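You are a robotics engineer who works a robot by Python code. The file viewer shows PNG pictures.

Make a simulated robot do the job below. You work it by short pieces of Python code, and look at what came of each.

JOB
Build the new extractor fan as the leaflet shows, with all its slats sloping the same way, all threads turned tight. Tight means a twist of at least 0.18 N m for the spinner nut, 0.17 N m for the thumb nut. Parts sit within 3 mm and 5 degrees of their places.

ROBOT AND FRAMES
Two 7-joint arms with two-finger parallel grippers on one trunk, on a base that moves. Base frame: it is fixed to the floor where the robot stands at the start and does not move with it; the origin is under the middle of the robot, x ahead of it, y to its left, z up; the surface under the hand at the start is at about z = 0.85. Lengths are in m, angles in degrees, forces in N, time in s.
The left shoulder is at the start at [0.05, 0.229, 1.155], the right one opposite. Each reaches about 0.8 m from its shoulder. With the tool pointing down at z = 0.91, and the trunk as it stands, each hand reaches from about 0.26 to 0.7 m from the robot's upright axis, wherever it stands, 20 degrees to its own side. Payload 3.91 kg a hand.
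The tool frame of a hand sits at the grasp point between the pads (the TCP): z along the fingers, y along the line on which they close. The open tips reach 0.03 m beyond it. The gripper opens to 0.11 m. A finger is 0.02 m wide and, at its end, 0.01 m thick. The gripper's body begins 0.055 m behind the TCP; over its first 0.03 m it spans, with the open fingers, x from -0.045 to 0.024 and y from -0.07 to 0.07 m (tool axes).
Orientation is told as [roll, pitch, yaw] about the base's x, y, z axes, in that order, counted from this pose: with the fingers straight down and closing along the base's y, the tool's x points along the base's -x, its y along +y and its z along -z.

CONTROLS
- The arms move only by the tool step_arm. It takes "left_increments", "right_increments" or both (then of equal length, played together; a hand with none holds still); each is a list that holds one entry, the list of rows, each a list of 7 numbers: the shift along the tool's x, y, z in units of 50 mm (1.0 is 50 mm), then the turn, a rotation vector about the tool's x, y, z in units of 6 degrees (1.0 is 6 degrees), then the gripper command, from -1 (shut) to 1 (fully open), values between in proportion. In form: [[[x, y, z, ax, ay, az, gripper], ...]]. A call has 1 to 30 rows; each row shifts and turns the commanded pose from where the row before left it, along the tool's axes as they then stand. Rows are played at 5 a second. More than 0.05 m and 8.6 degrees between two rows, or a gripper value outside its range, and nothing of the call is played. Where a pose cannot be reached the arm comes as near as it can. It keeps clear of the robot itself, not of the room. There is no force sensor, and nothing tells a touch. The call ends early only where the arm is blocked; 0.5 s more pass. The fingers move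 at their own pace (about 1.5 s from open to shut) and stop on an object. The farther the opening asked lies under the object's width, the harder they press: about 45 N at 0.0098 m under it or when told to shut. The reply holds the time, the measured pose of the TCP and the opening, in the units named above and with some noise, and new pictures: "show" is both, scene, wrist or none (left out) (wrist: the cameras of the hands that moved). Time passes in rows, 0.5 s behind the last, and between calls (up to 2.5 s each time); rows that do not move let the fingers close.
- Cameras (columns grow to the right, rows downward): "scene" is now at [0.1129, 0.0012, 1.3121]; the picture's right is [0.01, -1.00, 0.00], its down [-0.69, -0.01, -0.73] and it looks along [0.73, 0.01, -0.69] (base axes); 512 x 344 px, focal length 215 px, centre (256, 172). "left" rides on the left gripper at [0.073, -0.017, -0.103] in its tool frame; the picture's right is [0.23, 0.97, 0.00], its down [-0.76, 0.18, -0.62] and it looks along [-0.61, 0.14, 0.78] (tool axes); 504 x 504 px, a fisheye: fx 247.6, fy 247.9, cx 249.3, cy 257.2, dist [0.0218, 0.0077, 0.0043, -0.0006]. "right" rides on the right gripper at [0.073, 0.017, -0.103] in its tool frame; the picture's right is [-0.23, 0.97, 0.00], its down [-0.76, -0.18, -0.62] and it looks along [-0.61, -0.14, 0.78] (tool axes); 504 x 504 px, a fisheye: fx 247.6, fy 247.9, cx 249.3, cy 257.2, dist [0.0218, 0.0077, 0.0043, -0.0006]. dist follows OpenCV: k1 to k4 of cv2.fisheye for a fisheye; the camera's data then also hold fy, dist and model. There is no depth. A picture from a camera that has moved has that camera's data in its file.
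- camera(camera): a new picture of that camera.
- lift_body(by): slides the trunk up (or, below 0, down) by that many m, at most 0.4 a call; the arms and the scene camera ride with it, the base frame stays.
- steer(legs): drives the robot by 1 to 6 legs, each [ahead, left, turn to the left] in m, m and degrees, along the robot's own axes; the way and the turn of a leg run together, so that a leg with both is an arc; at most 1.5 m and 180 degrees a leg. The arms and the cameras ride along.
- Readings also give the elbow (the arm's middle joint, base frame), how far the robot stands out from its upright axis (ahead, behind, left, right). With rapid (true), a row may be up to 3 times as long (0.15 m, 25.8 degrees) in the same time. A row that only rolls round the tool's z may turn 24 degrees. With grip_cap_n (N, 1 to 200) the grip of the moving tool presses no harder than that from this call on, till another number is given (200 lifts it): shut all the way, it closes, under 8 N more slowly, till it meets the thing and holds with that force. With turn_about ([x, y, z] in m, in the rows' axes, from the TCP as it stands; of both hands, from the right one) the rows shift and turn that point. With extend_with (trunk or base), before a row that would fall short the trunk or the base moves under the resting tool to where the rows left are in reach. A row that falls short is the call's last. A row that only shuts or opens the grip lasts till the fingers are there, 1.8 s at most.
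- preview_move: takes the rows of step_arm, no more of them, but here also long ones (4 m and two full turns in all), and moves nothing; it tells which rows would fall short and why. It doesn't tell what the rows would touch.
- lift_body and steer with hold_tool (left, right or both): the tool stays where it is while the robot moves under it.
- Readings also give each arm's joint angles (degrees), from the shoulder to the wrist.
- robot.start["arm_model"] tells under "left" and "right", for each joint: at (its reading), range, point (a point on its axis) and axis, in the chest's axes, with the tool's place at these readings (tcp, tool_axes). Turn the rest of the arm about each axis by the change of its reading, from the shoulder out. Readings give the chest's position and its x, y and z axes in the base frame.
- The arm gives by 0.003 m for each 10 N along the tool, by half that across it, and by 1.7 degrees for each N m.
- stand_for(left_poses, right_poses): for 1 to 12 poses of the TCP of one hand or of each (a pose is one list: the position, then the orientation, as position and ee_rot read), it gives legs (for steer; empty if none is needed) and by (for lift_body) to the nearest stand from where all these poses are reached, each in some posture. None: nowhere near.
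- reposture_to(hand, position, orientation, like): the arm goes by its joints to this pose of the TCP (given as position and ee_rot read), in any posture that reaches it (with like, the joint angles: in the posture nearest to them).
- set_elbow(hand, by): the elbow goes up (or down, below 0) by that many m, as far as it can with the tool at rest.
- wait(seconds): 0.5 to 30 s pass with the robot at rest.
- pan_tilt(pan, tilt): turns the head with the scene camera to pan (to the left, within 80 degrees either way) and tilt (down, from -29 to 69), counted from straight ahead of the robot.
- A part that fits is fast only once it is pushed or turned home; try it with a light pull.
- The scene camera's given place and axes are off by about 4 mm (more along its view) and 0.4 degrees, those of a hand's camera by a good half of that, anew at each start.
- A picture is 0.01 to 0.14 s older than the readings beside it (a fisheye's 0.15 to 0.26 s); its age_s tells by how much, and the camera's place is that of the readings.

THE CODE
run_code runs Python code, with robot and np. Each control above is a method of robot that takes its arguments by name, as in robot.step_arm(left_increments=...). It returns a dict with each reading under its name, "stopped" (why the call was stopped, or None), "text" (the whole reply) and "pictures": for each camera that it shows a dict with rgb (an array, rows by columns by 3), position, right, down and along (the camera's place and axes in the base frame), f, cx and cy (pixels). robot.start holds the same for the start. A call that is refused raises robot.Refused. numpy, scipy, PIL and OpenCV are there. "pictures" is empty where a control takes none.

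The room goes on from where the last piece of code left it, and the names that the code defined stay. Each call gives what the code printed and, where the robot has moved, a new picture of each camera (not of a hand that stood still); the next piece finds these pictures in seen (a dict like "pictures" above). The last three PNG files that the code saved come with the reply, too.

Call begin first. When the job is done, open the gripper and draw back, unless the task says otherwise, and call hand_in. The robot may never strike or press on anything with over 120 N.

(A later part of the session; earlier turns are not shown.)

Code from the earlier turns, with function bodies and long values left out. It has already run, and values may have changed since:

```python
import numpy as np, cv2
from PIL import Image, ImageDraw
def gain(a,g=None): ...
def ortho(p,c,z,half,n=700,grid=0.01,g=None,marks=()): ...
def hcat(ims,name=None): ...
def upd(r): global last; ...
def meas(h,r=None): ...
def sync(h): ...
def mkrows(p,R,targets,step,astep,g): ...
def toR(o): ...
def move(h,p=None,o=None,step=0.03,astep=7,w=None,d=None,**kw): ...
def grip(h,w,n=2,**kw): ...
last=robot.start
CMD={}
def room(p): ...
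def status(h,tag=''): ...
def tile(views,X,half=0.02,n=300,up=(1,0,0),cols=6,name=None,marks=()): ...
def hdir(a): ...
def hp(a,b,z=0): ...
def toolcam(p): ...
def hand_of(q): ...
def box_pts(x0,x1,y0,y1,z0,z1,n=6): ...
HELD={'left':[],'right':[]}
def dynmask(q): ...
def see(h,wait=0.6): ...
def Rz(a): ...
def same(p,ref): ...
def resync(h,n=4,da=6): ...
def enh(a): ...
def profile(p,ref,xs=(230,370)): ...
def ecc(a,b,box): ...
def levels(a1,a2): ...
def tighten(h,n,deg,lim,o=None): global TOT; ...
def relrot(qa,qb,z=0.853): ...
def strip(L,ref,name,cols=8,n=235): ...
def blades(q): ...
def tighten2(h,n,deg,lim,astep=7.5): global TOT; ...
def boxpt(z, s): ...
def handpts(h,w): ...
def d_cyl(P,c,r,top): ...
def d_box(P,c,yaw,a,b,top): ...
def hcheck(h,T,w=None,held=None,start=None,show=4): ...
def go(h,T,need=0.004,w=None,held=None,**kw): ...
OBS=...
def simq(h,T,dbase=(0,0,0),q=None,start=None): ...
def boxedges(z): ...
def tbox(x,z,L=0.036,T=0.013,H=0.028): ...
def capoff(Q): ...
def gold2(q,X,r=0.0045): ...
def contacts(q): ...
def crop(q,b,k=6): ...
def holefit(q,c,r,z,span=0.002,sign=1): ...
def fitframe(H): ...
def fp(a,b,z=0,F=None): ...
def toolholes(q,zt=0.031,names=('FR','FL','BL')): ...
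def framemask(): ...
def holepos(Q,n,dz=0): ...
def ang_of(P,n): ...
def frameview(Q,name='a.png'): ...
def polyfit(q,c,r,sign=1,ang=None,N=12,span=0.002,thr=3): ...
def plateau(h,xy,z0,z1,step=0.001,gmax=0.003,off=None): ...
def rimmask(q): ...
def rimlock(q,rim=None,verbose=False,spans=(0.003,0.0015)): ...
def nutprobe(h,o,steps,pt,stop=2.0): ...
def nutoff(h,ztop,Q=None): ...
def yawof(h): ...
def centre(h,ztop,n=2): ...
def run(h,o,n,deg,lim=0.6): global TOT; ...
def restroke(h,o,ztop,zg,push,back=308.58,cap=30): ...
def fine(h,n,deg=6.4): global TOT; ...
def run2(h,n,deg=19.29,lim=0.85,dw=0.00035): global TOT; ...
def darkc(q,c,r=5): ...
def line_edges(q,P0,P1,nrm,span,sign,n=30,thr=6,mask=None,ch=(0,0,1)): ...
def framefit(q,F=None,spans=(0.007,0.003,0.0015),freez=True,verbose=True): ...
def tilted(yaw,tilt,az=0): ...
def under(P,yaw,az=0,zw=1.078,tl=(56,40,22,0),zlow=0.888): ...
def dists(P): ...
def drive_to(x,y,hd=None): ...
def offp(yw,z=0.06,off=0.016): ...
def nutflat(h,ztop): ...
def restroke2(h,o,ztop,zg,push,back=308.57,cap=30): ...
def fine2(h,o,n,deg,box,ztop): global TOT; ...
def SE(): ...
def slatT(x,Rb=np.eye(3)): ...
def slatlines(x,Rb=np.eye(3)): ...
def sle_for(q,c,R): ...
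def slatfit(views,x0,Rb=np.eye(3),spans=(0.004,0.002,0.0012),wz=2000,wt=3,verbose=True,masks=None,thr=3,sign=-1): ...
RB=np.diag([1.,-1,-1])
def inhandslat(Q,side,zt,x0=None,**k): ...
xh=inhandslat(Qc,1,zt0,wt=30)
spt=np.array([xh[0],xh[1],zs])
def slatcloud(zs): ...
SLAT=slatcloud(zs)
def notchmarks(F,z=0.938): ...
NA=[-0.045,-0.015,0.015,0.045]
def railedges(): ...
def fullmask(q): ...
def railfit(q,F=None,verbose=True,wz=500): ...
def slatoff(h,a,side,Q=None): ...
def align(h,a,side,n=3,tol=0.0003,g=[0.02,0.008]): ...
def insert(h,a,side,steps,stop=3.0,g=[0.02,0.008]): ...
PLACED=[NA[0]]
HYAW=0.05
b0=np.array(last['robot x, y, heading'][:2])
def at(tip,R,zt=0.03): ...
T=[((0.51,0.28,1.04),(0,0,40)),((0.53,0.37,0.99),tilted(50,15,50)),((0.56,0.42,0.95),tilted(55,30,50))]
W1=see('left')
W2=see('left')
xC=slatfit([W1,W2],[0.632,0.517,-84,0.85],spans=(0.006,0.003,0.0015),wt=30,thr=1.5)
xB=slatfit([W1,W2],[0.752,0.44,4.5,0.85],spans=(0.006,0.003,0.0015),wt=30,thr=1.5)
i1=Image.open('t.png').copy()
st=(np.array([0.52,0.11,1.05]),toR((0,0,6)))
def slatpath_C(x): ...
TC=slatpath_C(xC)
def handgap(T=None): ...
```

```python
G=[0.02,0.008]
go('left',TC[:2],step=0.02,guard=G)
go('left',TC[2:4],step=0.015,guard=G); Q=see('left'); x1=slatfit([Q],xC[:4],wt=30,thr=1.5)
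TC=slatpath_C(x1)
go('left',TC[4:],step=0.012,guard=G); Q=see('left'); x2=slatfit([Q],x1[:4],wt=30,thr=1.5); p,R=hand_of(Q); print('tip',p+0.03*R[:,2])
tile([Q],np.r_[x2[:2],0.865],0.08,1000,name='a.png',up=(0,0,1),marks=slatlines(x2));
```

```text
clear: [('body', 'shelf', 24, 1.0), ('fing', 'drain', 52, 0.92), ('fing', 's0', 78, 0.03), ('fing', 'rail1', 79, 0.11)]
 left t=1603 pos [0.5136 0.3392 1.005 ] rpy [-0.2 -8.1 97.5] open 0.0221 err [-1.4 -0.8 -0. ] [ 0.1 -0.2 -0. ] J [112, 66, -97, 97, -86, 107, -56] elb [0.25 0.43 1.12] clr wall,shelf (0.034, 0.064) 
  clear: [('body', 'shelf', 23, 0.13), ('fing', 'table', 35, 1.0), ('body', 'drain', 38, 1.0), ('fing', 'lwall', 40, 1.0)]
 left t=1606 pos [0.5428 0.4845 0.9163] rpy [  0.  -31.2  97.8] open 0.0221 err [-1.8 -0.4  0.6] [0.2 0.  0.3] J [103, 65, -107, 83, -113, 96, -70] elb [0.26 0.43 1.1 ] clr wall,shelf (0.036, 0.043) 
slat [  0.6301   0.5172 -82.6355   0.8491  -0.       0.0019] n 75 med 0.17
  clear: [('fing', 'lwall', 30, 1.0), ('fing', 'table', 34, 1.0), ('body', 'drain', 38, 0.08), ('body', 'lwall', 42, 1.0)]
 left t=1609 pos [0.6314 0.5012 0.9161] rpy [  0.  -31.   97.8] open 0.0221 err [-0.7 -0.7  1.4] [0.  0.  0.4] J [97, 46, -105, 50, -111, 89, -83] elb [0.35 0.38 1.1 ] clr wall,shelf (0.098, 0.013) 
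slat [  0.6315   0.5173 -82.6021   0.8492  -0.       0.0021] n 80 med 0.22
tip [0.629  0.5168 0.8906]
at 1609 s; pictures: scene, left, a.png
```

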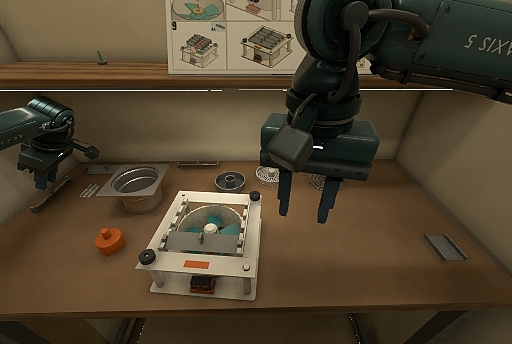

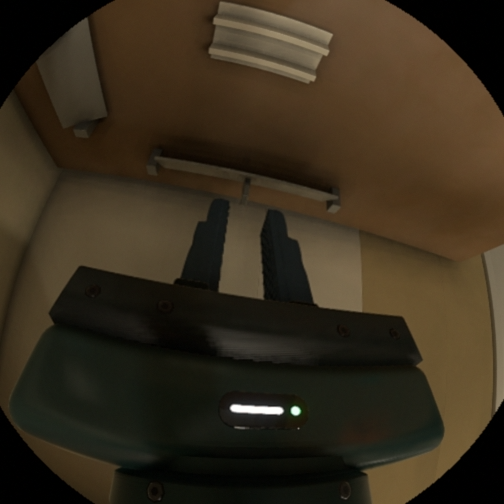

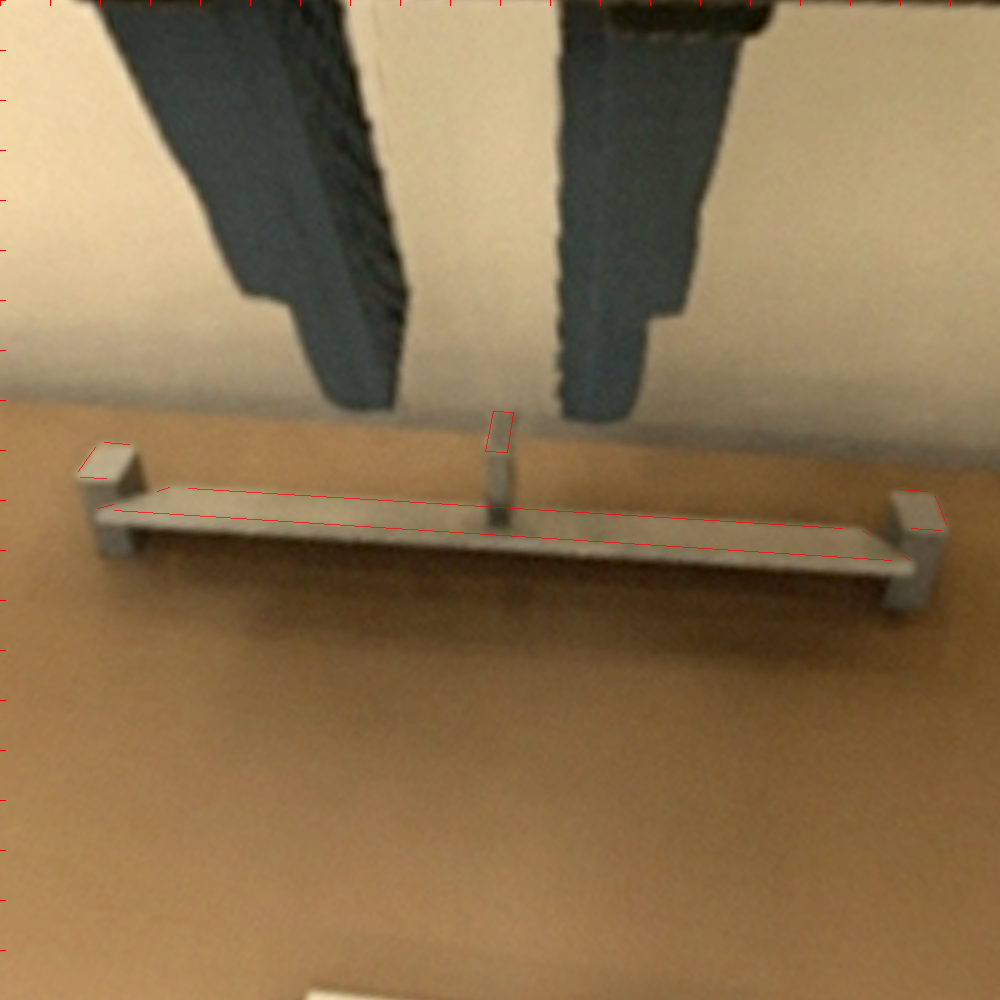

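```python
def relpose(Q,x):
    p,R=hand_of(Q); c,Rs=slatT(x); tip=Rs.T@(p+0.03*R[:,2]-c); y=Rs.T@R[:,1]
    print('  tip in slat mm',(tip*1000).round(1),'closing axis off: yaw %.2f roll %.2f'%(np.degrees(-y[0]*np.sign(y[1])),np.degrees(y[2]*np.sign(y[1])))); return tip
def tipgoal(h,x,Rg,tgt,Q):
    """command so that the tip comes to tgt (slat axes), allowing for the present offset between command and reading"""
    c,Rs=slatT(x); p,R=hand_of(Q); pc,Rc=CMD[h]; Rc2=Rg@R.T@Rc
    Rc2=Rg@(R.T@Rc); off=(p+0.03*R[:,2])-(pc+0.03*Rc[:,2])
    return c+Rs@np.array(tgt)-off-0.03*Rc2[:,2],Rc2
az=x2[2]+180; Rg=tilted(az,18,az)
g1=tipgoal('left',x2,tilted(az,24,az),(-0.002,0,0.029),Q); g2=tipgoal('left',x2,Rg,(-0.002,0,0.0225),Q)
go('left',[g1,g2],step=0.004,astep=2.5,guard=[0.02,0.006])
Q=see('left'); x3=slatfit([Q],x2[:4],wt=30,thr=1.5); relpose(Q,x3)
crop(Q,(190,150,310,270),7).save('a.png')
```

```text
clear: [('fing', 'table', 17, 1.0), ('body', 'lwall', 18, 1.0), ('fing', 'lwall', 27, 1.0), ('body', 'drain', 46, 0.2)]
 left t=1611 pos [0.6328 0.5106 0.9008] rpy [ -0.3 -18.1  97. ] open 0.0221 err [-0.6  0.   2.1] [ 0.3 -0.3 -0.1] J [94, 46, -100, 39, -101, 87, -94] elb [0.35 0.37 1.09] clr wall,shelf (0.061, 0.013) 
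slat [  0.6318   0.5179 -82.8165   0.8492   0.       0.0011] n 69 med 0.14
  tip in slat mm [-1.7  0.5 22.5] closing axis off: yaw -0.27 roll 0.28
at 1612 s; pictures: scene, left, a.png
```

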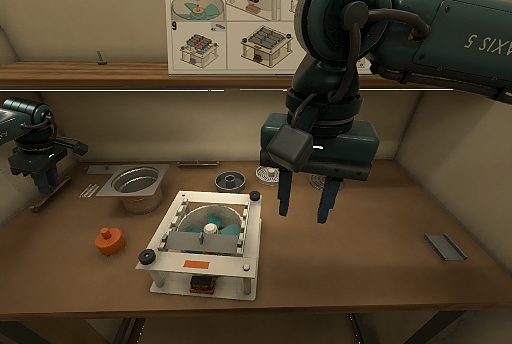

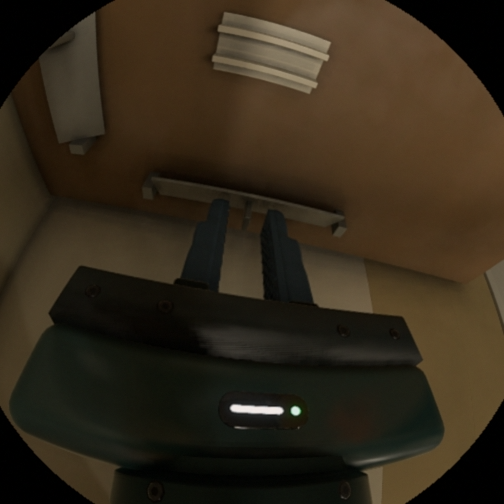

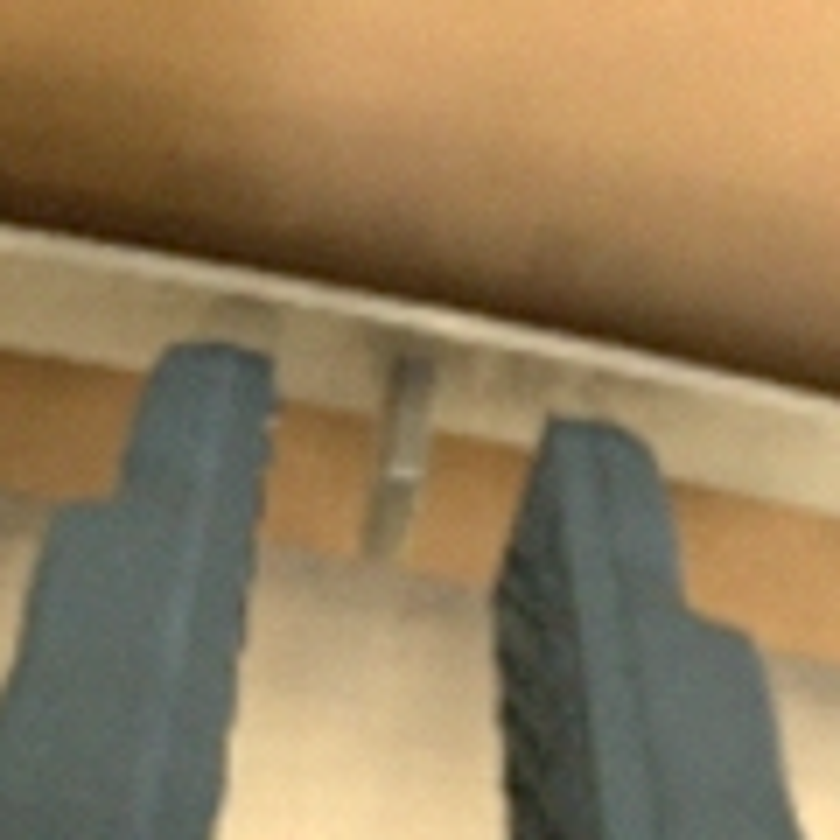

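```python
def takeslat(h,x,lift=0.005):
    global RB,xh,spt,SLAT
    grip(h,0.0,n=3,grip_cap_n=200,quiet=True); Q=see(h); x=slatfit([Q],x[:4],wt=30,thr=1.5,spans=(0.002,0.0012)); relpose(Q,x)
    p,R=hand_of(Q); c,Rs=slatT(x); RB=R.T@Rs; t=R.T@(c-p); xh=np.array([t[0],t[1],0,t[2],0,0]); spt=t
    SLAT=t+np.vstack([box_pts(-0.013,0.013,-0.061,0.061,0.003,0.019,5),box_pts(-0.005,0.005,-0.068,0.068,0,0.019,5)])@RB.T
    move(h,d=(0,0,lift),step=0.003,quiet=True,guard=[0.02,0.005]); Q2=see(h); print('opening',last[h+'_opening'])
    for q in (Q,Q2): slatfit([toolcam(q)],xh,Rb=RB,masks=[dynmask(q)],wt=0.5,wz=300,thr=1.5,spans=(0.002,0.0012))
    print('xh',xh.round(4)); return Q,Q2
move('left',d=np.array([0,0,-0.0013])-0.0004*slatT(x3)[1][:,1],quiet=True,guard=[0.02,0.006])
Qa,Qb=takeslat('left',x3)
hcat([crop(q,(130,150,360,260),4) for q in (Qa,Qb)],'a.png')
```

```text
slat [  0.6311   0.5177 -82.8987   0.8492   0.       0.0012] n 72 med 0.16
  tip in slat mm [-1.8  0.  20.8] closing axis off: yaw -0.16 roll 0.25
opening 0.0026
slat [0.0076 0.0001 0.0033 0.0493 0.0198 1.0978] n 71 med 0.10
slat [ 0.0077  0.0001 -0.1362  0.0492  0.0816  1.0245] n 69 med 0.08
xh [0.008  0.0001 0.     0.0493 0.     0.    ]
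at 1615 s; pictures: scene, left, a.png
```

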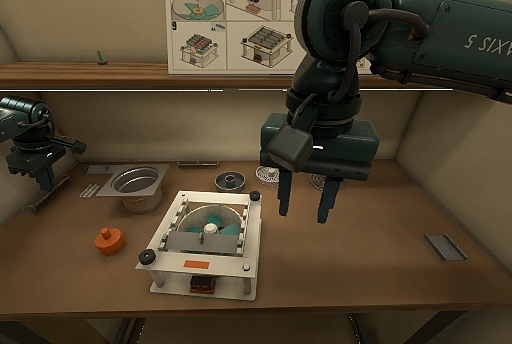

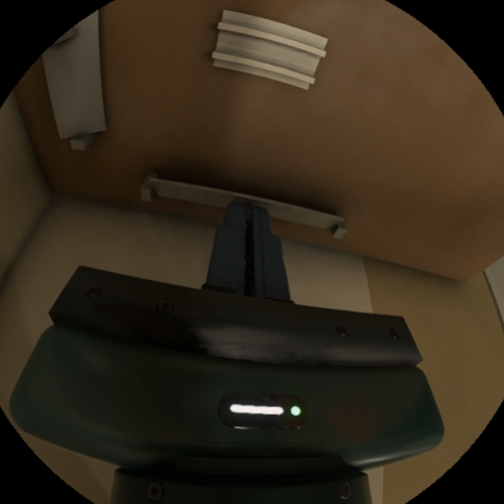

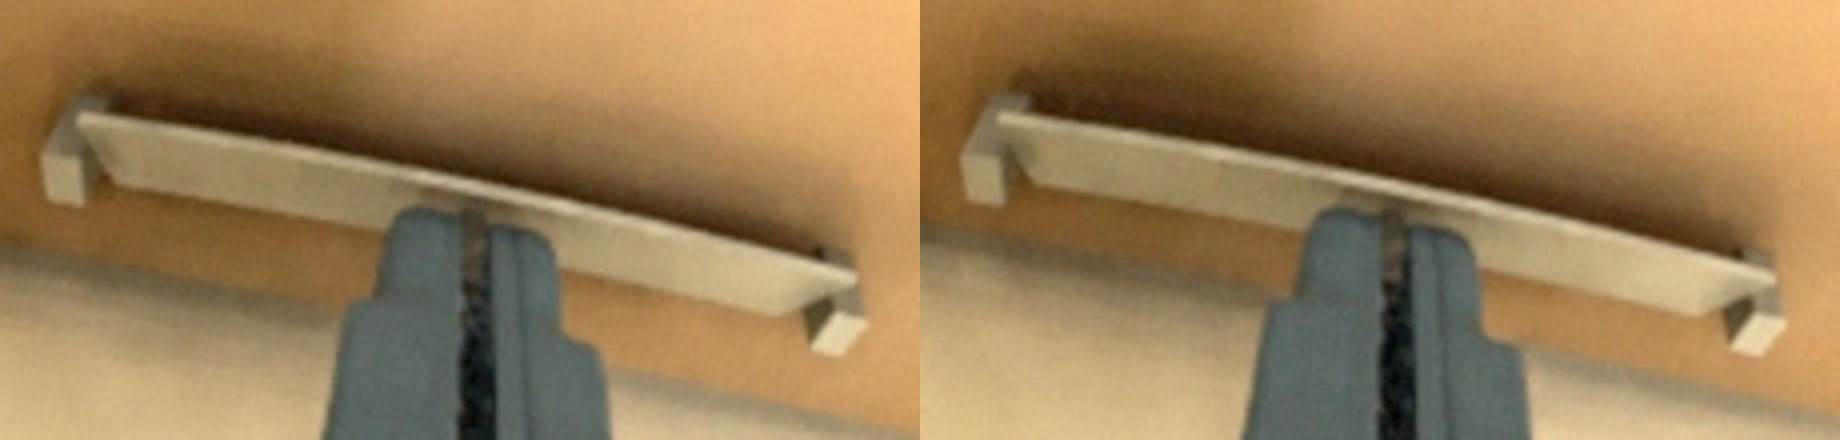

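```python
HELD['left']=[SLAT]
def foot_pose(foot,yaw,extra=None):
    """hand pose that puts the held slat's foot there, level, with its high edge toward yaw"""
    R=Rz(yaw)@RB.T
    if extra is not None: R=extra@R
    return np.array(foot,float)-R@spt,R
azC=x3[2]+180; R_=lambda t: tilted(azC,t,azC); c=np.r_[x3[:2],0]; al=hdir(azC-90); u=hdir(x3[2])
TO=[(at(c+0.002*u+[0,0,0.881],R_(24)),R_(24)),(at(c+0.008*u+[0,0,0.889],R_(31)),R_(31)),(at(c-0.09*al+0.012*u+[0,0,0.891],R_(31)),R_(31)),(at(c-0.11*al+0.03*u+[0,0,0.93],R_(25)),R_(25)),((0.505,0.39,1.0),R_(20)),((0.50,0.24,1.03),R_(18))]
yC=x3[2]
TP=[foot_pose((0.475,0.17,0.985),-45),foot_pose((0.47,0.12,0.985),0),foot_pose(hp(NA[1],0,0.978),HYAW),foot_pose(hp(NA[1],0,0.952),HYAW)]
hcheck('left',TO,held=SLAT,w=0.003,show=6); hcheck('left',TP,held=SLAT,w=0.003,show=6,start=(np.array(TO[-1][0]),TO[-1][1])); simq('left',TO); simq('left',TO+TP); print(handgap(TO+TP))
hcheck('left',[foot_pose(hp(NA[2],0,0.952),HYAW)],w=0.003,start=foot_pose(hp(NA[2],0,0.975),HYAW))
```

```text
clear: [('held', 'table', 5, 0.02), ('body', 'lwall', 23, 0.02), ('fing', 'table', 23, 0.02), ('held', 'lwall', 24, 0.02), ('body', 'shelf', 27, 0.6), ('fing', 'lwall', 29, 0.02)]
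  clear: [('held', 's0', 4, 1.0), ('held', 'rail-1', 13, 1.0), ('held', 'rail1', 13, 1.0), ('body', 'shelf', 14, 0.53), ('fing', 's0', 19, 1.0), ('held', 'plate', 23, 1.0)]
  sim [113.  53. -94. 106. -83. 115. -36.] minclr [0.028 0.011] miss 0.0
  sim [ 113.   27. -100.   95.  -54.   97.   63.] minclr [0.028 0.011] miss 0.0
0.017
  clear: [('body', 'shelf', 2, 0.33), ('fing', 's0', 40, 1.0), ('fing', 'plate', 41, 1.0), ('fing', 'rail-1', 59, 1.0)]
at 1615 s; pictures: none, as the robot has not moved
```

```python
simq('right',[((0.43,-0.13,1.17),(0,0,-10))]); go('right',[((0.43,-0.13,1.17),(0,0,-10))])
go('left',TO[:3],held=SLAT,wreal=0.003,step=0.01,astep=3,guard=[0.02,0.006],need=0.003)
go('left',TO[3:],held=SLAT,wreal=0.003,step=0.018,guard=[0.02,0.008])
TP=[foot_pose((0.475,0.22,0.975),-45),foot_pose((0.47,0.20,0.965),HYAW),foot_pose(hp(NA[1],0.12,0.96),HYAW),foot_pose(hp(NA[1],0,0.96),HYAW),foot_pose(hp(NA[1],0,0.953),HYAW)]
hcheck('left',TP,held=SLAT,w=0.003,show=6); simq('left',TP); print(handgap(TP))
```

```text
sim [125.  25. -76.  99. -52. 110. -81.] minclr [0.069 0.186] miss 0.0
  clear: [('fing', 's0', 99, 0.07), ('fing', 'rail-1', 113, 0.07), ('fing', 'plate', 114, 0.07), ('fing', 'FR', 115, 0.07)]
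 right t=1616 pos [ 0.4309 -0.1306  1.1682] rpy [ -0.2  -0.1 -10.2] open 0.0397 err [ 0.9 -0.6 -1.8] [-0.2 -0.1 -0.2] J [130, 26, -83, 99, -49, 106, -84] elb [ 0.39 -0.41  1.26] clr wall,shelf (0.076, 0.235) 
  clear: [('held', 'table', 5, 0.06), ('body', 'lwall', 23, 0.06), ('fing', 'table', 23, 0.06), ('held', 'lwall', 24, 0.06)]
 left t=1620 pos [0.5446 0.4802 0.9185] rpy [ -0.4 -31.   97.5] open 0.0026 err [-1.3  0.8  1.8] [ 0.  -0.3  0.1] J [102, 65, -105, 83, -114, 97, -70] elb [0.26 0.43 1.1 ] clr wall,shelf (0.036, 0.041) 
  clear: [('held', 'table', 25, 0.03), ('body', 'shelf', 27, 0.41), ('held', 'drain', 39, 0.76), ('held', 'lwall', 41, 0.03)]
 left t=1624 pos [0.4983 0.2402 1.0324] rpy [  0.  -17.9  97.4] open 0.0026 err [-1.7  0.2  2.4] [-0.1 -0.   0.2] J [129, 50, -114, 106, -76, 105, -38] elb [0.29 0.39 1.2 ] clr wall,shelf (0.082, 0.092) 
  clear: [('held', 's0', 4, 1.0), ('held', 'rail-1', 14, 1.0), ('held', 'rail1', 14, 1.0), ('body', 'shelf', 17, 0.69), ('fing', 's0', 20, 1.0), ('held', 'plate', 24, 1.0)]
  sim [ 124.   24. -115.   96.  -45.   89.   56.] minclr [0.085 0.049] miss 0.0
0.072
at 1624 s; pictures: scene, right, left
```

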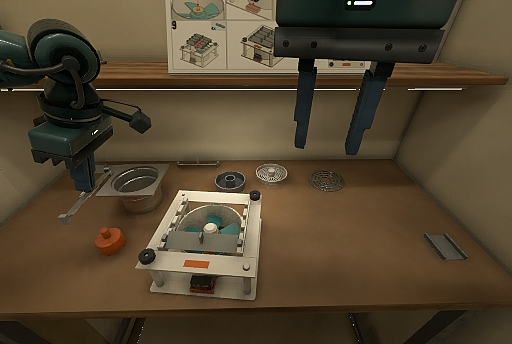

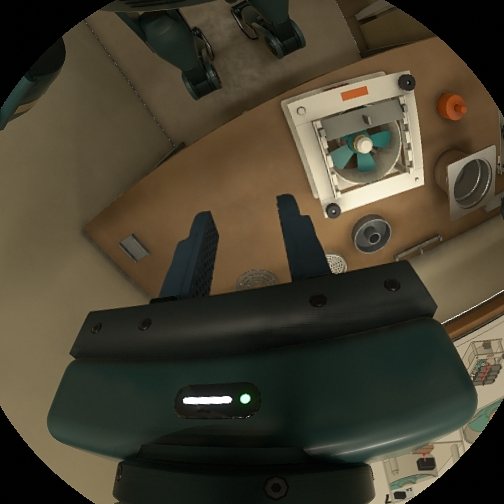

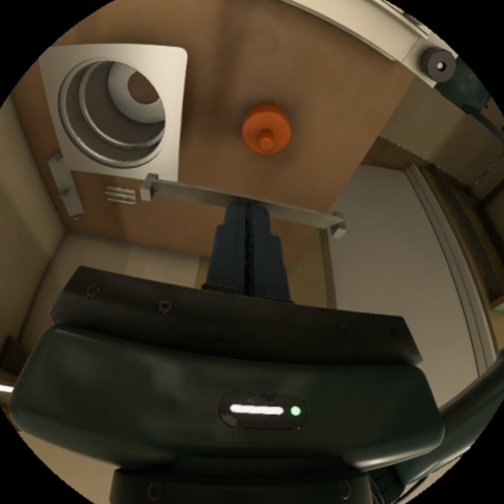

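```python
def addslat(i):
    OBS['s%d'%i]=(tuple(hp(NA[i],0)[:2]),HYAW,0.0135,0.068,0.9475); OBS['f%d'%i]=(tuple(hp(NA[i],0)[:2]),HYAW,0.0055,0.002,0.9575)
addslat(0)
go('left',TP[:2],held=SLAT,wreal=0.003,step=0.02,astep=6,guard=[0.02,0.012])
Q=see('left'); slatfit([toolcam(Q)],xh,Rb=RB,masks=[dynmask(Q)],wt=0.5,wz=300,thr=1.5,spans=(0.002,0.0012))
go('left',TP[2:],held=SLAT,wreal=0.003,step=0.015,guard=[0.02,0.012])
Q,F=align('left',NA[1],1,3)
hcat([ortho(Q,F[:2],F[3]+0.0097,0.1,1200,grid=0,marks=[fp(a+s*0.0057,b,0,F)[:2] for a in NA for s in (-1,1) for b in (-0.0617,0.0617)])],'a.png')
```

```text
clear: [('body', 'shelf', 18, 0.76), ('held', 's0', 33, 1.0), ('held', 'plate', 36, 1.0), ('held', 'rail1', 36, 1.0)]
 left t=1628 pos [0.4759 0.201  1.016 ] rpy [ -0.3 -17.8 179.9] open 0.0026 err [-1.5  1.1  1.6] [ 0.   0.1 -0.1] J [129, 48, -120, 100, -54, 100, 41] elb [0.29 0.38 1.21] clr wall,shelf (0.09, 0.059) 
slat [0.008  0.0001 0.     0.0493 0.     0.    ] n 0 med 0.00
  clear: [('held', 's0', 9, 1.0), ('held', 'f0', 11, 1.0), ('held', 'rail-1', 14, 1.0), ('held', 'rail1', 14, 1.0)]
 left t=1631 pos [0.4866 0.0364 1.0033] rpy [ -0.2 -17.8 179.6] open 0.0026 err [-1.4  1.   0.9] [-0.1  0.1 -0.4] J [124, 24, -115, 96, -45, 89, 56] elb [0.37 0.28 1.23] clr wall,shelf (0.2, 0.057) 
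  rails [ 0.4963  0.0354 -0.022   0.9284] n 60 50 med 0.20
  foot-notch mm [-1.62  1.31 25.66] dyaw -0.21 up [ 0.06 -0.  ] give [-0.9  1.2  1. ] cmd z 1.0024
  rails [ 0.4959  0.0351 -0.0202  0.9295] n 60 51 med 0.26
  foot-notch mm [-0.03 -0.01 25.7 ] dyaw 0.30 up [0.14 0.  ] give [-1.2  0.9  2.2] cmd z 1.0024
  rails [0.496  0.0353 0.0219 0.9281] n 60 51 med 0.20
  foot-notch mm [-0.06 -0.04 25.69] dyaw -0.25 up [ 0.05 -0.05] give [-1.3  1.   0.8] cmd z 1.0024
at 1634 s; pictures: scene, left, a.png
```

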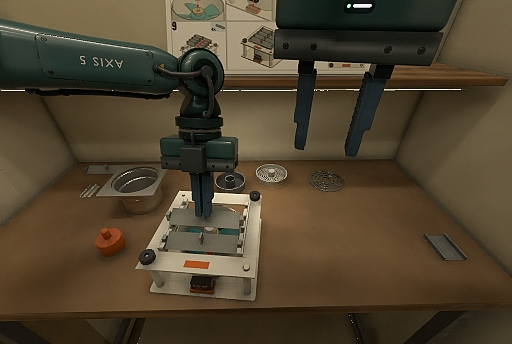

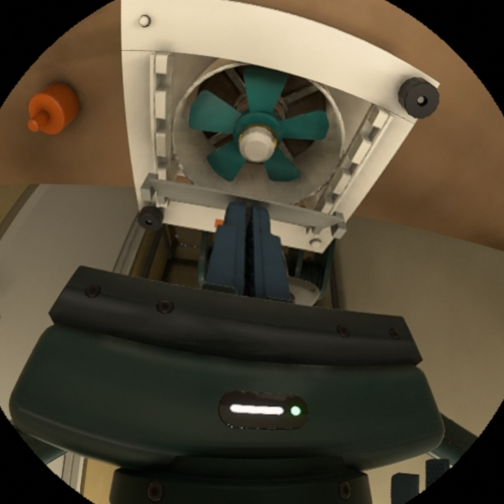

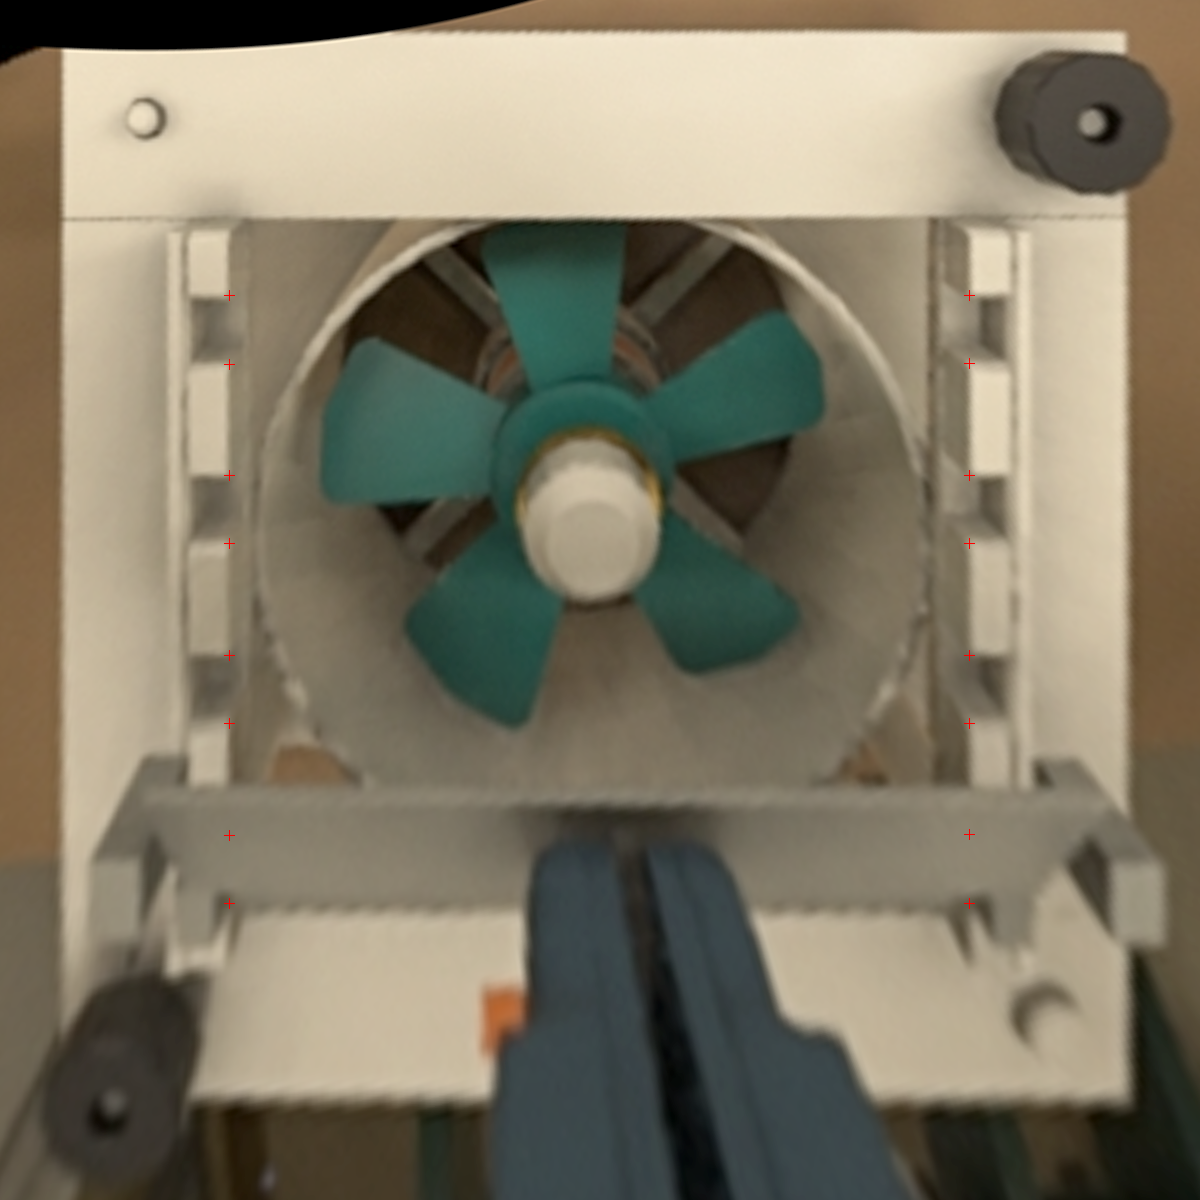

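```python
def yawtrim(h,deg):
    p,R=CMD[h]; ft=p+R@spt; R2=Rz(deg)@R; move(h,ft-R2@spt,R2,quiet=True)
yawtrim('left',0.12)
move('left',d=(0,0,-0.0125),step=0.004,quiet=True)
d,dy,w,Q,F=slatoff('left',NA[1],1)
if np.abs(d[:2]).max()>0.00025: move('left',d=np.r_[-d[:2],0],quiet=True)
if abs(dy)>0.25: yawtrim('left',-0.5*dy)
Q,F=insert('left',NA[1],1,[-0.002]*10,stop=4.0)
tile([Q],fp(NA[1],0,0.94,F),0.085,1200,name='a.png',up=(0,0,1));
```

```text
rails [0.496  0.0356 0.0267 0.9288] n 53 52 med 0.21
  foot-notch mm [ 0.12 -0.72 13.88] dyaw 0.22 up [ 0.08 -0.03] give [-1.2  0.6  2.1] cmd z 0.9899
  rails [0.4958 0.0349 0.0628 0.9281] n 52 52 med 0.20
  foot-notch mm [ 0.05  0.26 13.9 ] dyaw 0.24 up [ 0.05 -0.06] give [-1.3  0.1  1.5] cmd z 0.9899
  rails [ 0.4953  0.0358 -0.0518  0.9279] n 51 52 med 0.21
  foot-notch mm [ 0.06  0.21 11.82] dyaw 0.28 up [ 0.04 -0.07] give [-1.8  1.   1.2] cmd z 0.9879
   lag -0.1
  rails [ 0.4955  0.0356 -0.011   0.9283] n 50 55 med 0.19
  foot-notch mm [0.11 0.23 9.49] dyaw 0.26 up [ 0.06 -0.04] give [-1.5  0.9  1.3] cmd z 0.9859
   lag -0.4
  rails [ 0.4965  0.035  -0.0221  0.9282] n 49 54 med 0.19
  foot-notch mm [0.09 0.22 7.34] dyaw 0.26 up [ 0.05 -0.03] give [-0.6  0.3  1. ] cmd z 0.9839
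   lag -0.6
  rails [ 0.4955  0.036  -0.0548  0.9275] n 48 55 med 0.12
  foot-notch mm [0.09 0.21 5.33] dyaw 0.28 up [ 0.05 -0.06] give [-1.6  1.2  0.3] cmd z 0.9819
   lag -0.6
  rails [ 0.4965  0.0357 -0.0331  0.9289] n 48 53 med 0.20
  foot-notch mm [0.07 0.24 3.22] dyaw 0.25 up [ 0.09 -0.01] give [-0.6  0.9  1.6] cmd z 0.9799
   lag -0.7
  rails [ 0.4968  0.0357 -0.0165  0.9286] n 48 53 med 0.20
  foot-notch mm [0.09 0.2  1.2 ] dyaw 0.24 up [ 0.08 -0.05] give [-0.3  0.9  1.3] cmd z 0.9779
   lag -0.7
  rails [ 0.4967  0.0354 -0.0273  0.9282] n 48 53 med 0.20
  foot-notch mm [0.1  0.19 0.17] dyaw 0.25 up [ 0.07 -0.06] give [-0.4  0.5  1.8] cmd z 0.9759
   lag 0.3
  rails [0.496  0.0355 0.0034 0.9284] n 48 53 med 0.20
  foot-notch mm [-0.08  0.3  -1.14] dyaw 0.23 up [0.04 0.05] give [-1.2  0.9  2.7] cmd z 0.9739
   lag 1.0
  rails [0.496  0.0356 0.069  0.9284] n 48 53 med 0.26
  foot-notch mm [-0.1   0.26 -1.17] dyaw 0.20 up [ 0.09 -0.  ] give [-1.2  0.9  4.7] cmd z 0.9719
   lag 2.9
  rails [0.496  0.0356 0.0746 0.9284] n 48 53 med 0.27
  foot-notch mm [-0.09  0.26 -1.17] dyaw 0.20 up [ 0.1 -0. ] give [-1.2  0.9  6.7] cmd z 0.9699
   lag 4.9
at 1648 s; pictures: scene, left, a.png
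```

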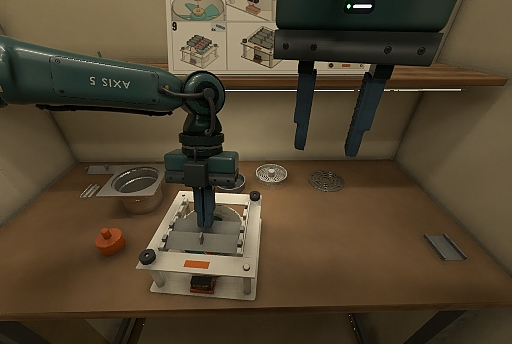

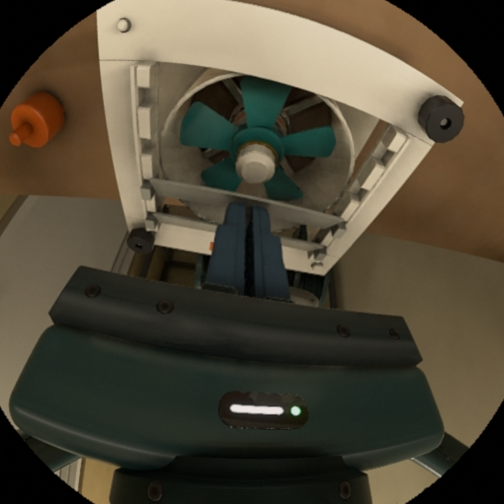

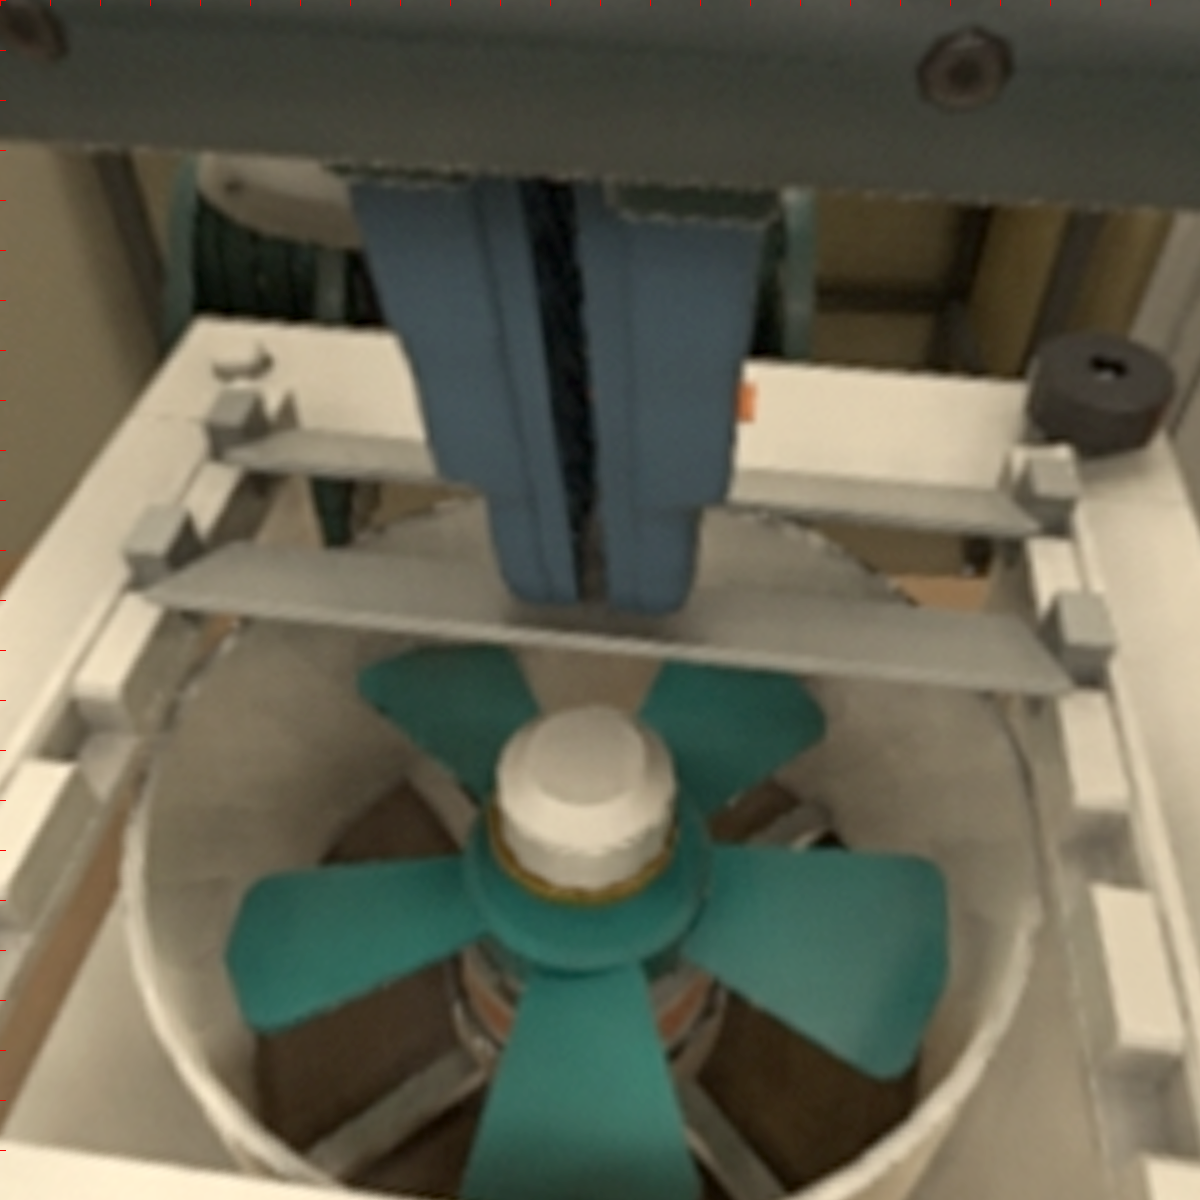

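```python
def finishslat(h,i,up):
    move(h,d=(0,0,up),step=0.003,quiet=True,tol=0.02); slatoff(h,NA[i],1)
    move(h,d=(0,0,0.002),step=0.003,quiet=True,tol=0.02); slatoff(h,NA[i],1)
    move(h,d=(0,0,-0.005),step=0.002,quiet=True,tol=0.02); slatoff(h,NA[i],1)
    move(h,d=(0,0,0.0028),step=0.002,quiet=True,tol=0.02)
    grip(h,0.016,n=3,quiet=True); HELD[h]=[]; PLACED.append(NA[i])
    move(h,d=(0,0,0.02),step=0.007,quiet=True,guard=[0.02,0.01]); addslat(i)
finishslat('left',1,0.0055)
go('left',[((0.48,0.08,1.02),tilted(170,5,180)),((0.49,0.13,1.04),(0,0,90)),((0.50,0.12,1.04),(0,0,4))],w=0.022,guard=[0.02,0.012])
upd(robot.set_elbow(hand='left',by=-0.06)); sync('left'); status('left')
xA=np.array([0.806,0.16,183,0.85,0,0]); OBS.pop('slatA',None)
def slatpath_A(x):
    az=x[2]-180; R=lambda t: tilted(az,t,az); y=x[1]
    return [(at((0.57,0.115,1.0),R(22)),R(22)),(at((0.64,0.11,0.985),R(37)),R(37)),(at((0.69,0.105,0.955),R(42)),R(42)),(at((0.72,0.105,0.925),R(42)),R(42)),(at((0.75,0.115,0.912),R(40)),R(40)),(at((x[0]-0.02,y-0.003,0.892),R(32)),R(32)),(at((x[0],y,0.889),R(31)),R(31))]
TA=slatpath_A(xA); hcheck('left',TA,w=0.022,show=7); hcheck('left',TA[::-1][1:],w=0.003,held=SLAT,show=7,start=TA[-1])
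b0=np.array(last['robot x, y, heading'][:2]); RA=tilted(3,18,3)
for b in [(0.106,-0.084),(0.125,-0.08),(0.14,-0.08)]: simq('left',TA+[(at((0.806,0.16,0.871),RA),RA)],dbase=np.r_[np.array(b)-b0,0])
```

```text
rails [0.496  0.0356 0.0774 0.9284] n 48 53 med 0.27
  foot-notch mm [-0.07  0.27 -1.14] dyaw 0.20 up [ 0.1  -0.01] give [-1.2  0.9  1.2] cmd z 0.9754
  rails [0.4961 0.0358 0.0824 0.9286] n 48 53 med 0.29
  foot-notch mm [-0.12  0.27 -1.16] dyaw 0.19 up [ 0.11 -0.01] give [-1.2  1.  -0.6] cmd z 0.9774
  rails [0.4961 0.0357 0.0683 0.9284] n 48 53 med 0.23
  foot-notch mm [-0.11  0.25 -1.17] dyaw 0.20 up [ 0.1  -0.01] give [-1.1  0.9  4.2] cmd z 0.9724
  clear: [('fing', 'f1', 11, 0.02), ('fing', 's1', 20, 0.02), ('fing', 'f0', 21, 0.02), ('fing', 's0', 26, 0.02)]
 left t=1660 pos [0.4974 0.1191 1.0427] rpy [-0.1  0.   4.1] open 0.0217 err [-2.6 -0.9  2.7] [-0.1 -0.   0.1] J [115, 44, -92, 107, -68, 99, -116] elb [0.33 0.36 1.17] clr wall,shelf (0.107, 0.112) 
 left t=1661 pos [0.4977 0.1193 1.0426] rpy [-0.2  0.   4.1] open 0.0217 err [0. 0. 0.] [0. 0. 0.] J [101, 43, -73, 106, -75, 110, -113] elb [0.36 0.36 1.12] clr wall,shelf (0.113, 0.113) 
  clear: [('body', 'rail1', 19, 0.74), ('body', 'plate', 22, 0.74), ('body', 'drain', 27, 0.89), ('fing', 'back', 27, 1.0), ('body', 'shelf', 27, 0.45), ('fing', 'table', 34, 1.0), ('fing', 'bell', 34, 0.74)]
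  clear: [('held', 'bell', 9, 0.26), ('held', 'table', 18, 0.03), ('held', 'drain', 19, 0.59), ('body', 'rail1', 19, 0.31), ('body', 'plate', 22, 0.31), ('held', 'back', 26, 0.03), ('body', 'drain', 27, 0.13)]
  sim [  89.    9.  -81.   25. -103.   75. -165.] minclr [0.11  0.015] miss 0.0
  sim [  88.   16.  -83.   41. -104.   77. -156.] minclr [0.103 0.015] miss 0.0
  sim [  88.   20.  -83.   50. -104.   77. -151.] minclr [0.1   0.015] miss 0.0
at 1661 s; pictures: scene, left
```

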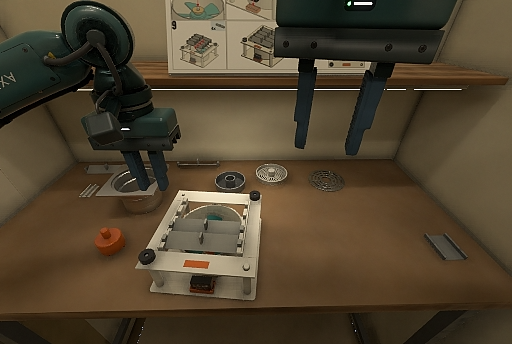

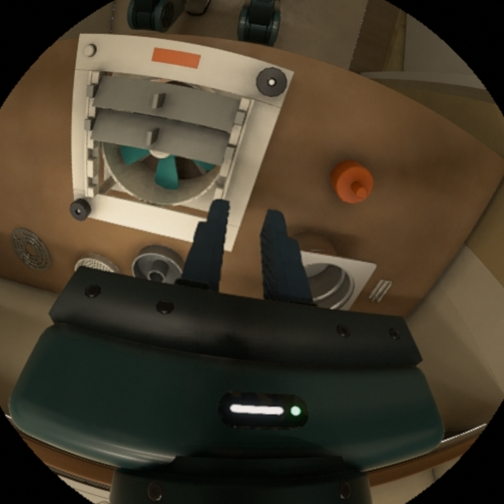

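```python
drive_to(0.135,-0.08)
go('left',TA[:4],step=0.015,astep=4,guard=[0.02,0.008]); Q=see('left')
xa1=slatfit([Q],xA[:4],spans=(0.008,0.004,0.002,0.0012),wt=30,thr=1.5); print(room(np.r_[xa1[:2],0]))
tile([Q],np.r_[xa1[:2],0.865],0.08,1000,name='a.png',up=(0,0,1),marks=slatlines(xa1));
```

```text
leg [0.029 0.002 0.   ]
 left t=1662 pos [0.5263 0.1247 1.0414] rpy [-0.1  0.   4.1] open 0.0217 err [0. 0. 0.] [0. 0. 0.] J [101, 43, -74, 106, -75, 110, -113] elb [0.38 0.37 1.12] clr wall,shelf (0.111, 0.089) 
 right t=1662 pos [ 0.4581 -0.1258  1.1673] rpy [  0.3   0.1 -10.2] open 0.0397 err [0. 0. 0.] [0. 0. 0.] J [130, 27, -83, 100, -49, 106, -84] elb [ 0.42 -0.41  1.26] clr wall,shelf (0.076, 0.208) 
base [0.1268, -0.0803, 4.0] chest [0.1303, -0.0798, 1.0748] [0.456, 0.295, 0.493, 0.41] {} None
  clear: [('body', 'rail1', 21, 1.0), ('body', 'plate', 27, 1.0), ('body', 'shelf', 27, 0.68), ('fing', 'bell', 39, 1.0)]
 left t=1666 pos [0.6999 0.1059 0.9488] rpy [  0.4 -41.9   3. ] open 0.0217 err [-0.1  2.   1.5] [0.3 0.1 0.3] J [91, 38, -88, 102, -127, 74, -112] elb [0.41 0.35 1.08] clr wall,shelf (0.133, 0.04) 
slat [  0.8005   0.1609 185.814    0.8499   0.0003   0.0001] n 56 med 0.12
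[0.8108 0.0962 0.    ]
at 1667 s; pictures: scene, right, left, a.png
```

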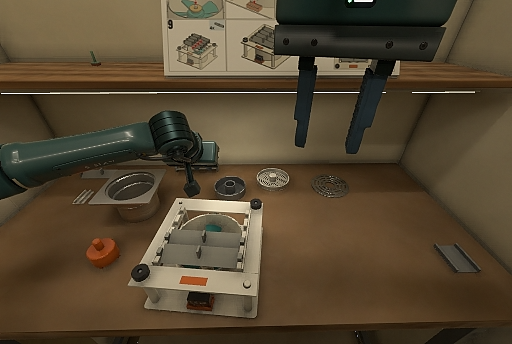

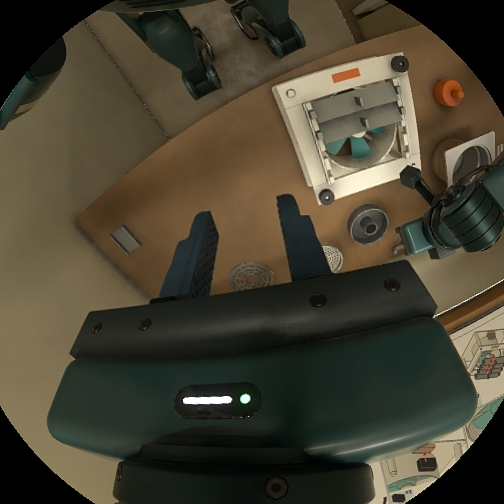

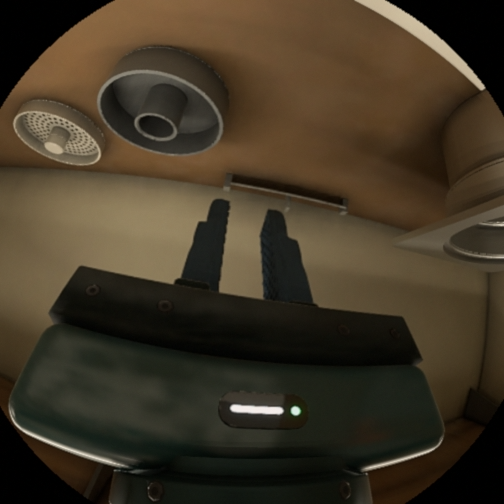

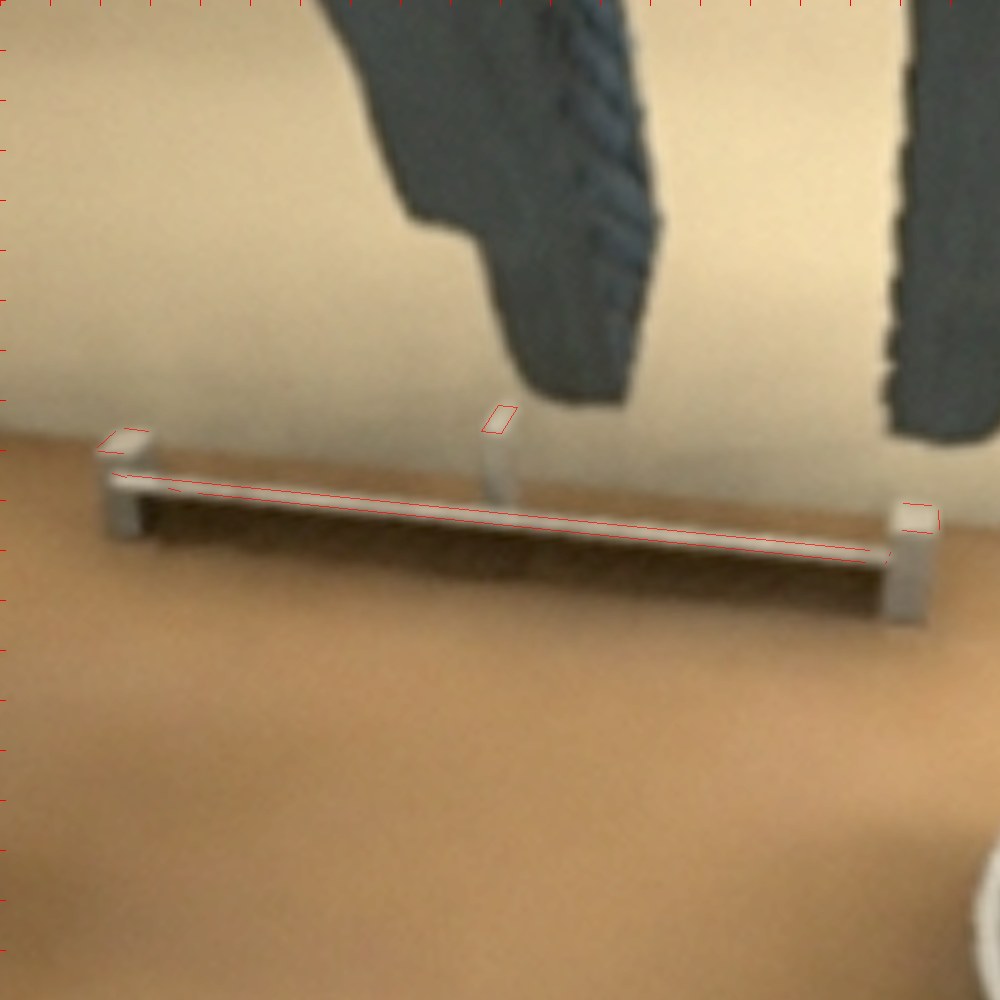

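```python
TA=slatpath_A(xa1)
go('left',TA[4:],step=0.012,astep=3,guard=[0.02,0.008]); Q=see('left'); xa2=slatfit([Q],xa1[:4],wt=30,thr=1.5); relpose(Q,xa2)
az=xa2[2]-180
g1=tipgoal('left',xa2,tilted(az,23,az),(-0.002,0,0.029),Q); g2=tipgoal('left',xa2,tilted(az,16,az),(-0.002,0,0.022),Q)
simq('left',[g1,g2])
go('left',[g1,g2],step=0.004,astep=2.5,guard=[0.02,0.006])
Q=see('left'); xa3=slatfit([Q],xa2[:4],wt=30,thr=1.5); tp=relpose(Q,xa3)
tile([Q],np.r_[xa3[:2],0.865],0.08,1000,name='a.png',up=(0,0,1),marks=slatlines(xa3));
```

```text
clear: [('body', 'rail1', 20, 0.06), ('body', 'plate', 22, 0.19), ('body', 'drain', 25, 0.75), ('fing', 'back', 32, 1.0)]
 left t=1669 pos [0.7849 0.1605 0.916 ] rpy [  0.  -31.4   5.8] open 0.0217 err [-0.2  1.2  1.3] [ 0.  -0.4 -0. ] J [89, 30, -87, 70, -114, 69, -135] elb [0.43 0.31 1.07] clr wall,shelf (0.172, 0.018) 
slat [  0.8032   0.1613 186.1004   0.8495   0.0001   0.0022] n 81 med 0.23
  tip in slat mm [ 2.5 -0.8 40. ] closing axis off: yaw -0.15 roll -0.05
  sim [  89.   17.  -85.   43. -101.   79. -152.] minclr [0.188 0.014] miss 0.0
  clear: [('body', 'back', 15, 1.0), ('fing', 'table', 18, 1.0), ('fing', 'back', 27, 1.0), ('body', 'drain', 43, 0.17)]
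 left t=1672 pos [0.7967 0.1604 0.9004] rpy [  0.1 -15.9   5.9] open 0.0217 err [-0.2  0.7  0.5] [ 0.2 -0.1 -0.1] J [89, 17, -85, 43, -102, 79, -152] elb [0.46 0.25 1.07] clr wall,shelf (0.236, 0.014) 
slat [  0.8026   0.1607 186.0461   0.8495  -0.       0.0008] n 69 med 0.13
  tip in slat mm [-2.4 -0.2 22.1] closing axis off: yaw -0.23 roll -0.12
at 1672 s; pictures: scene, left, a.png
```

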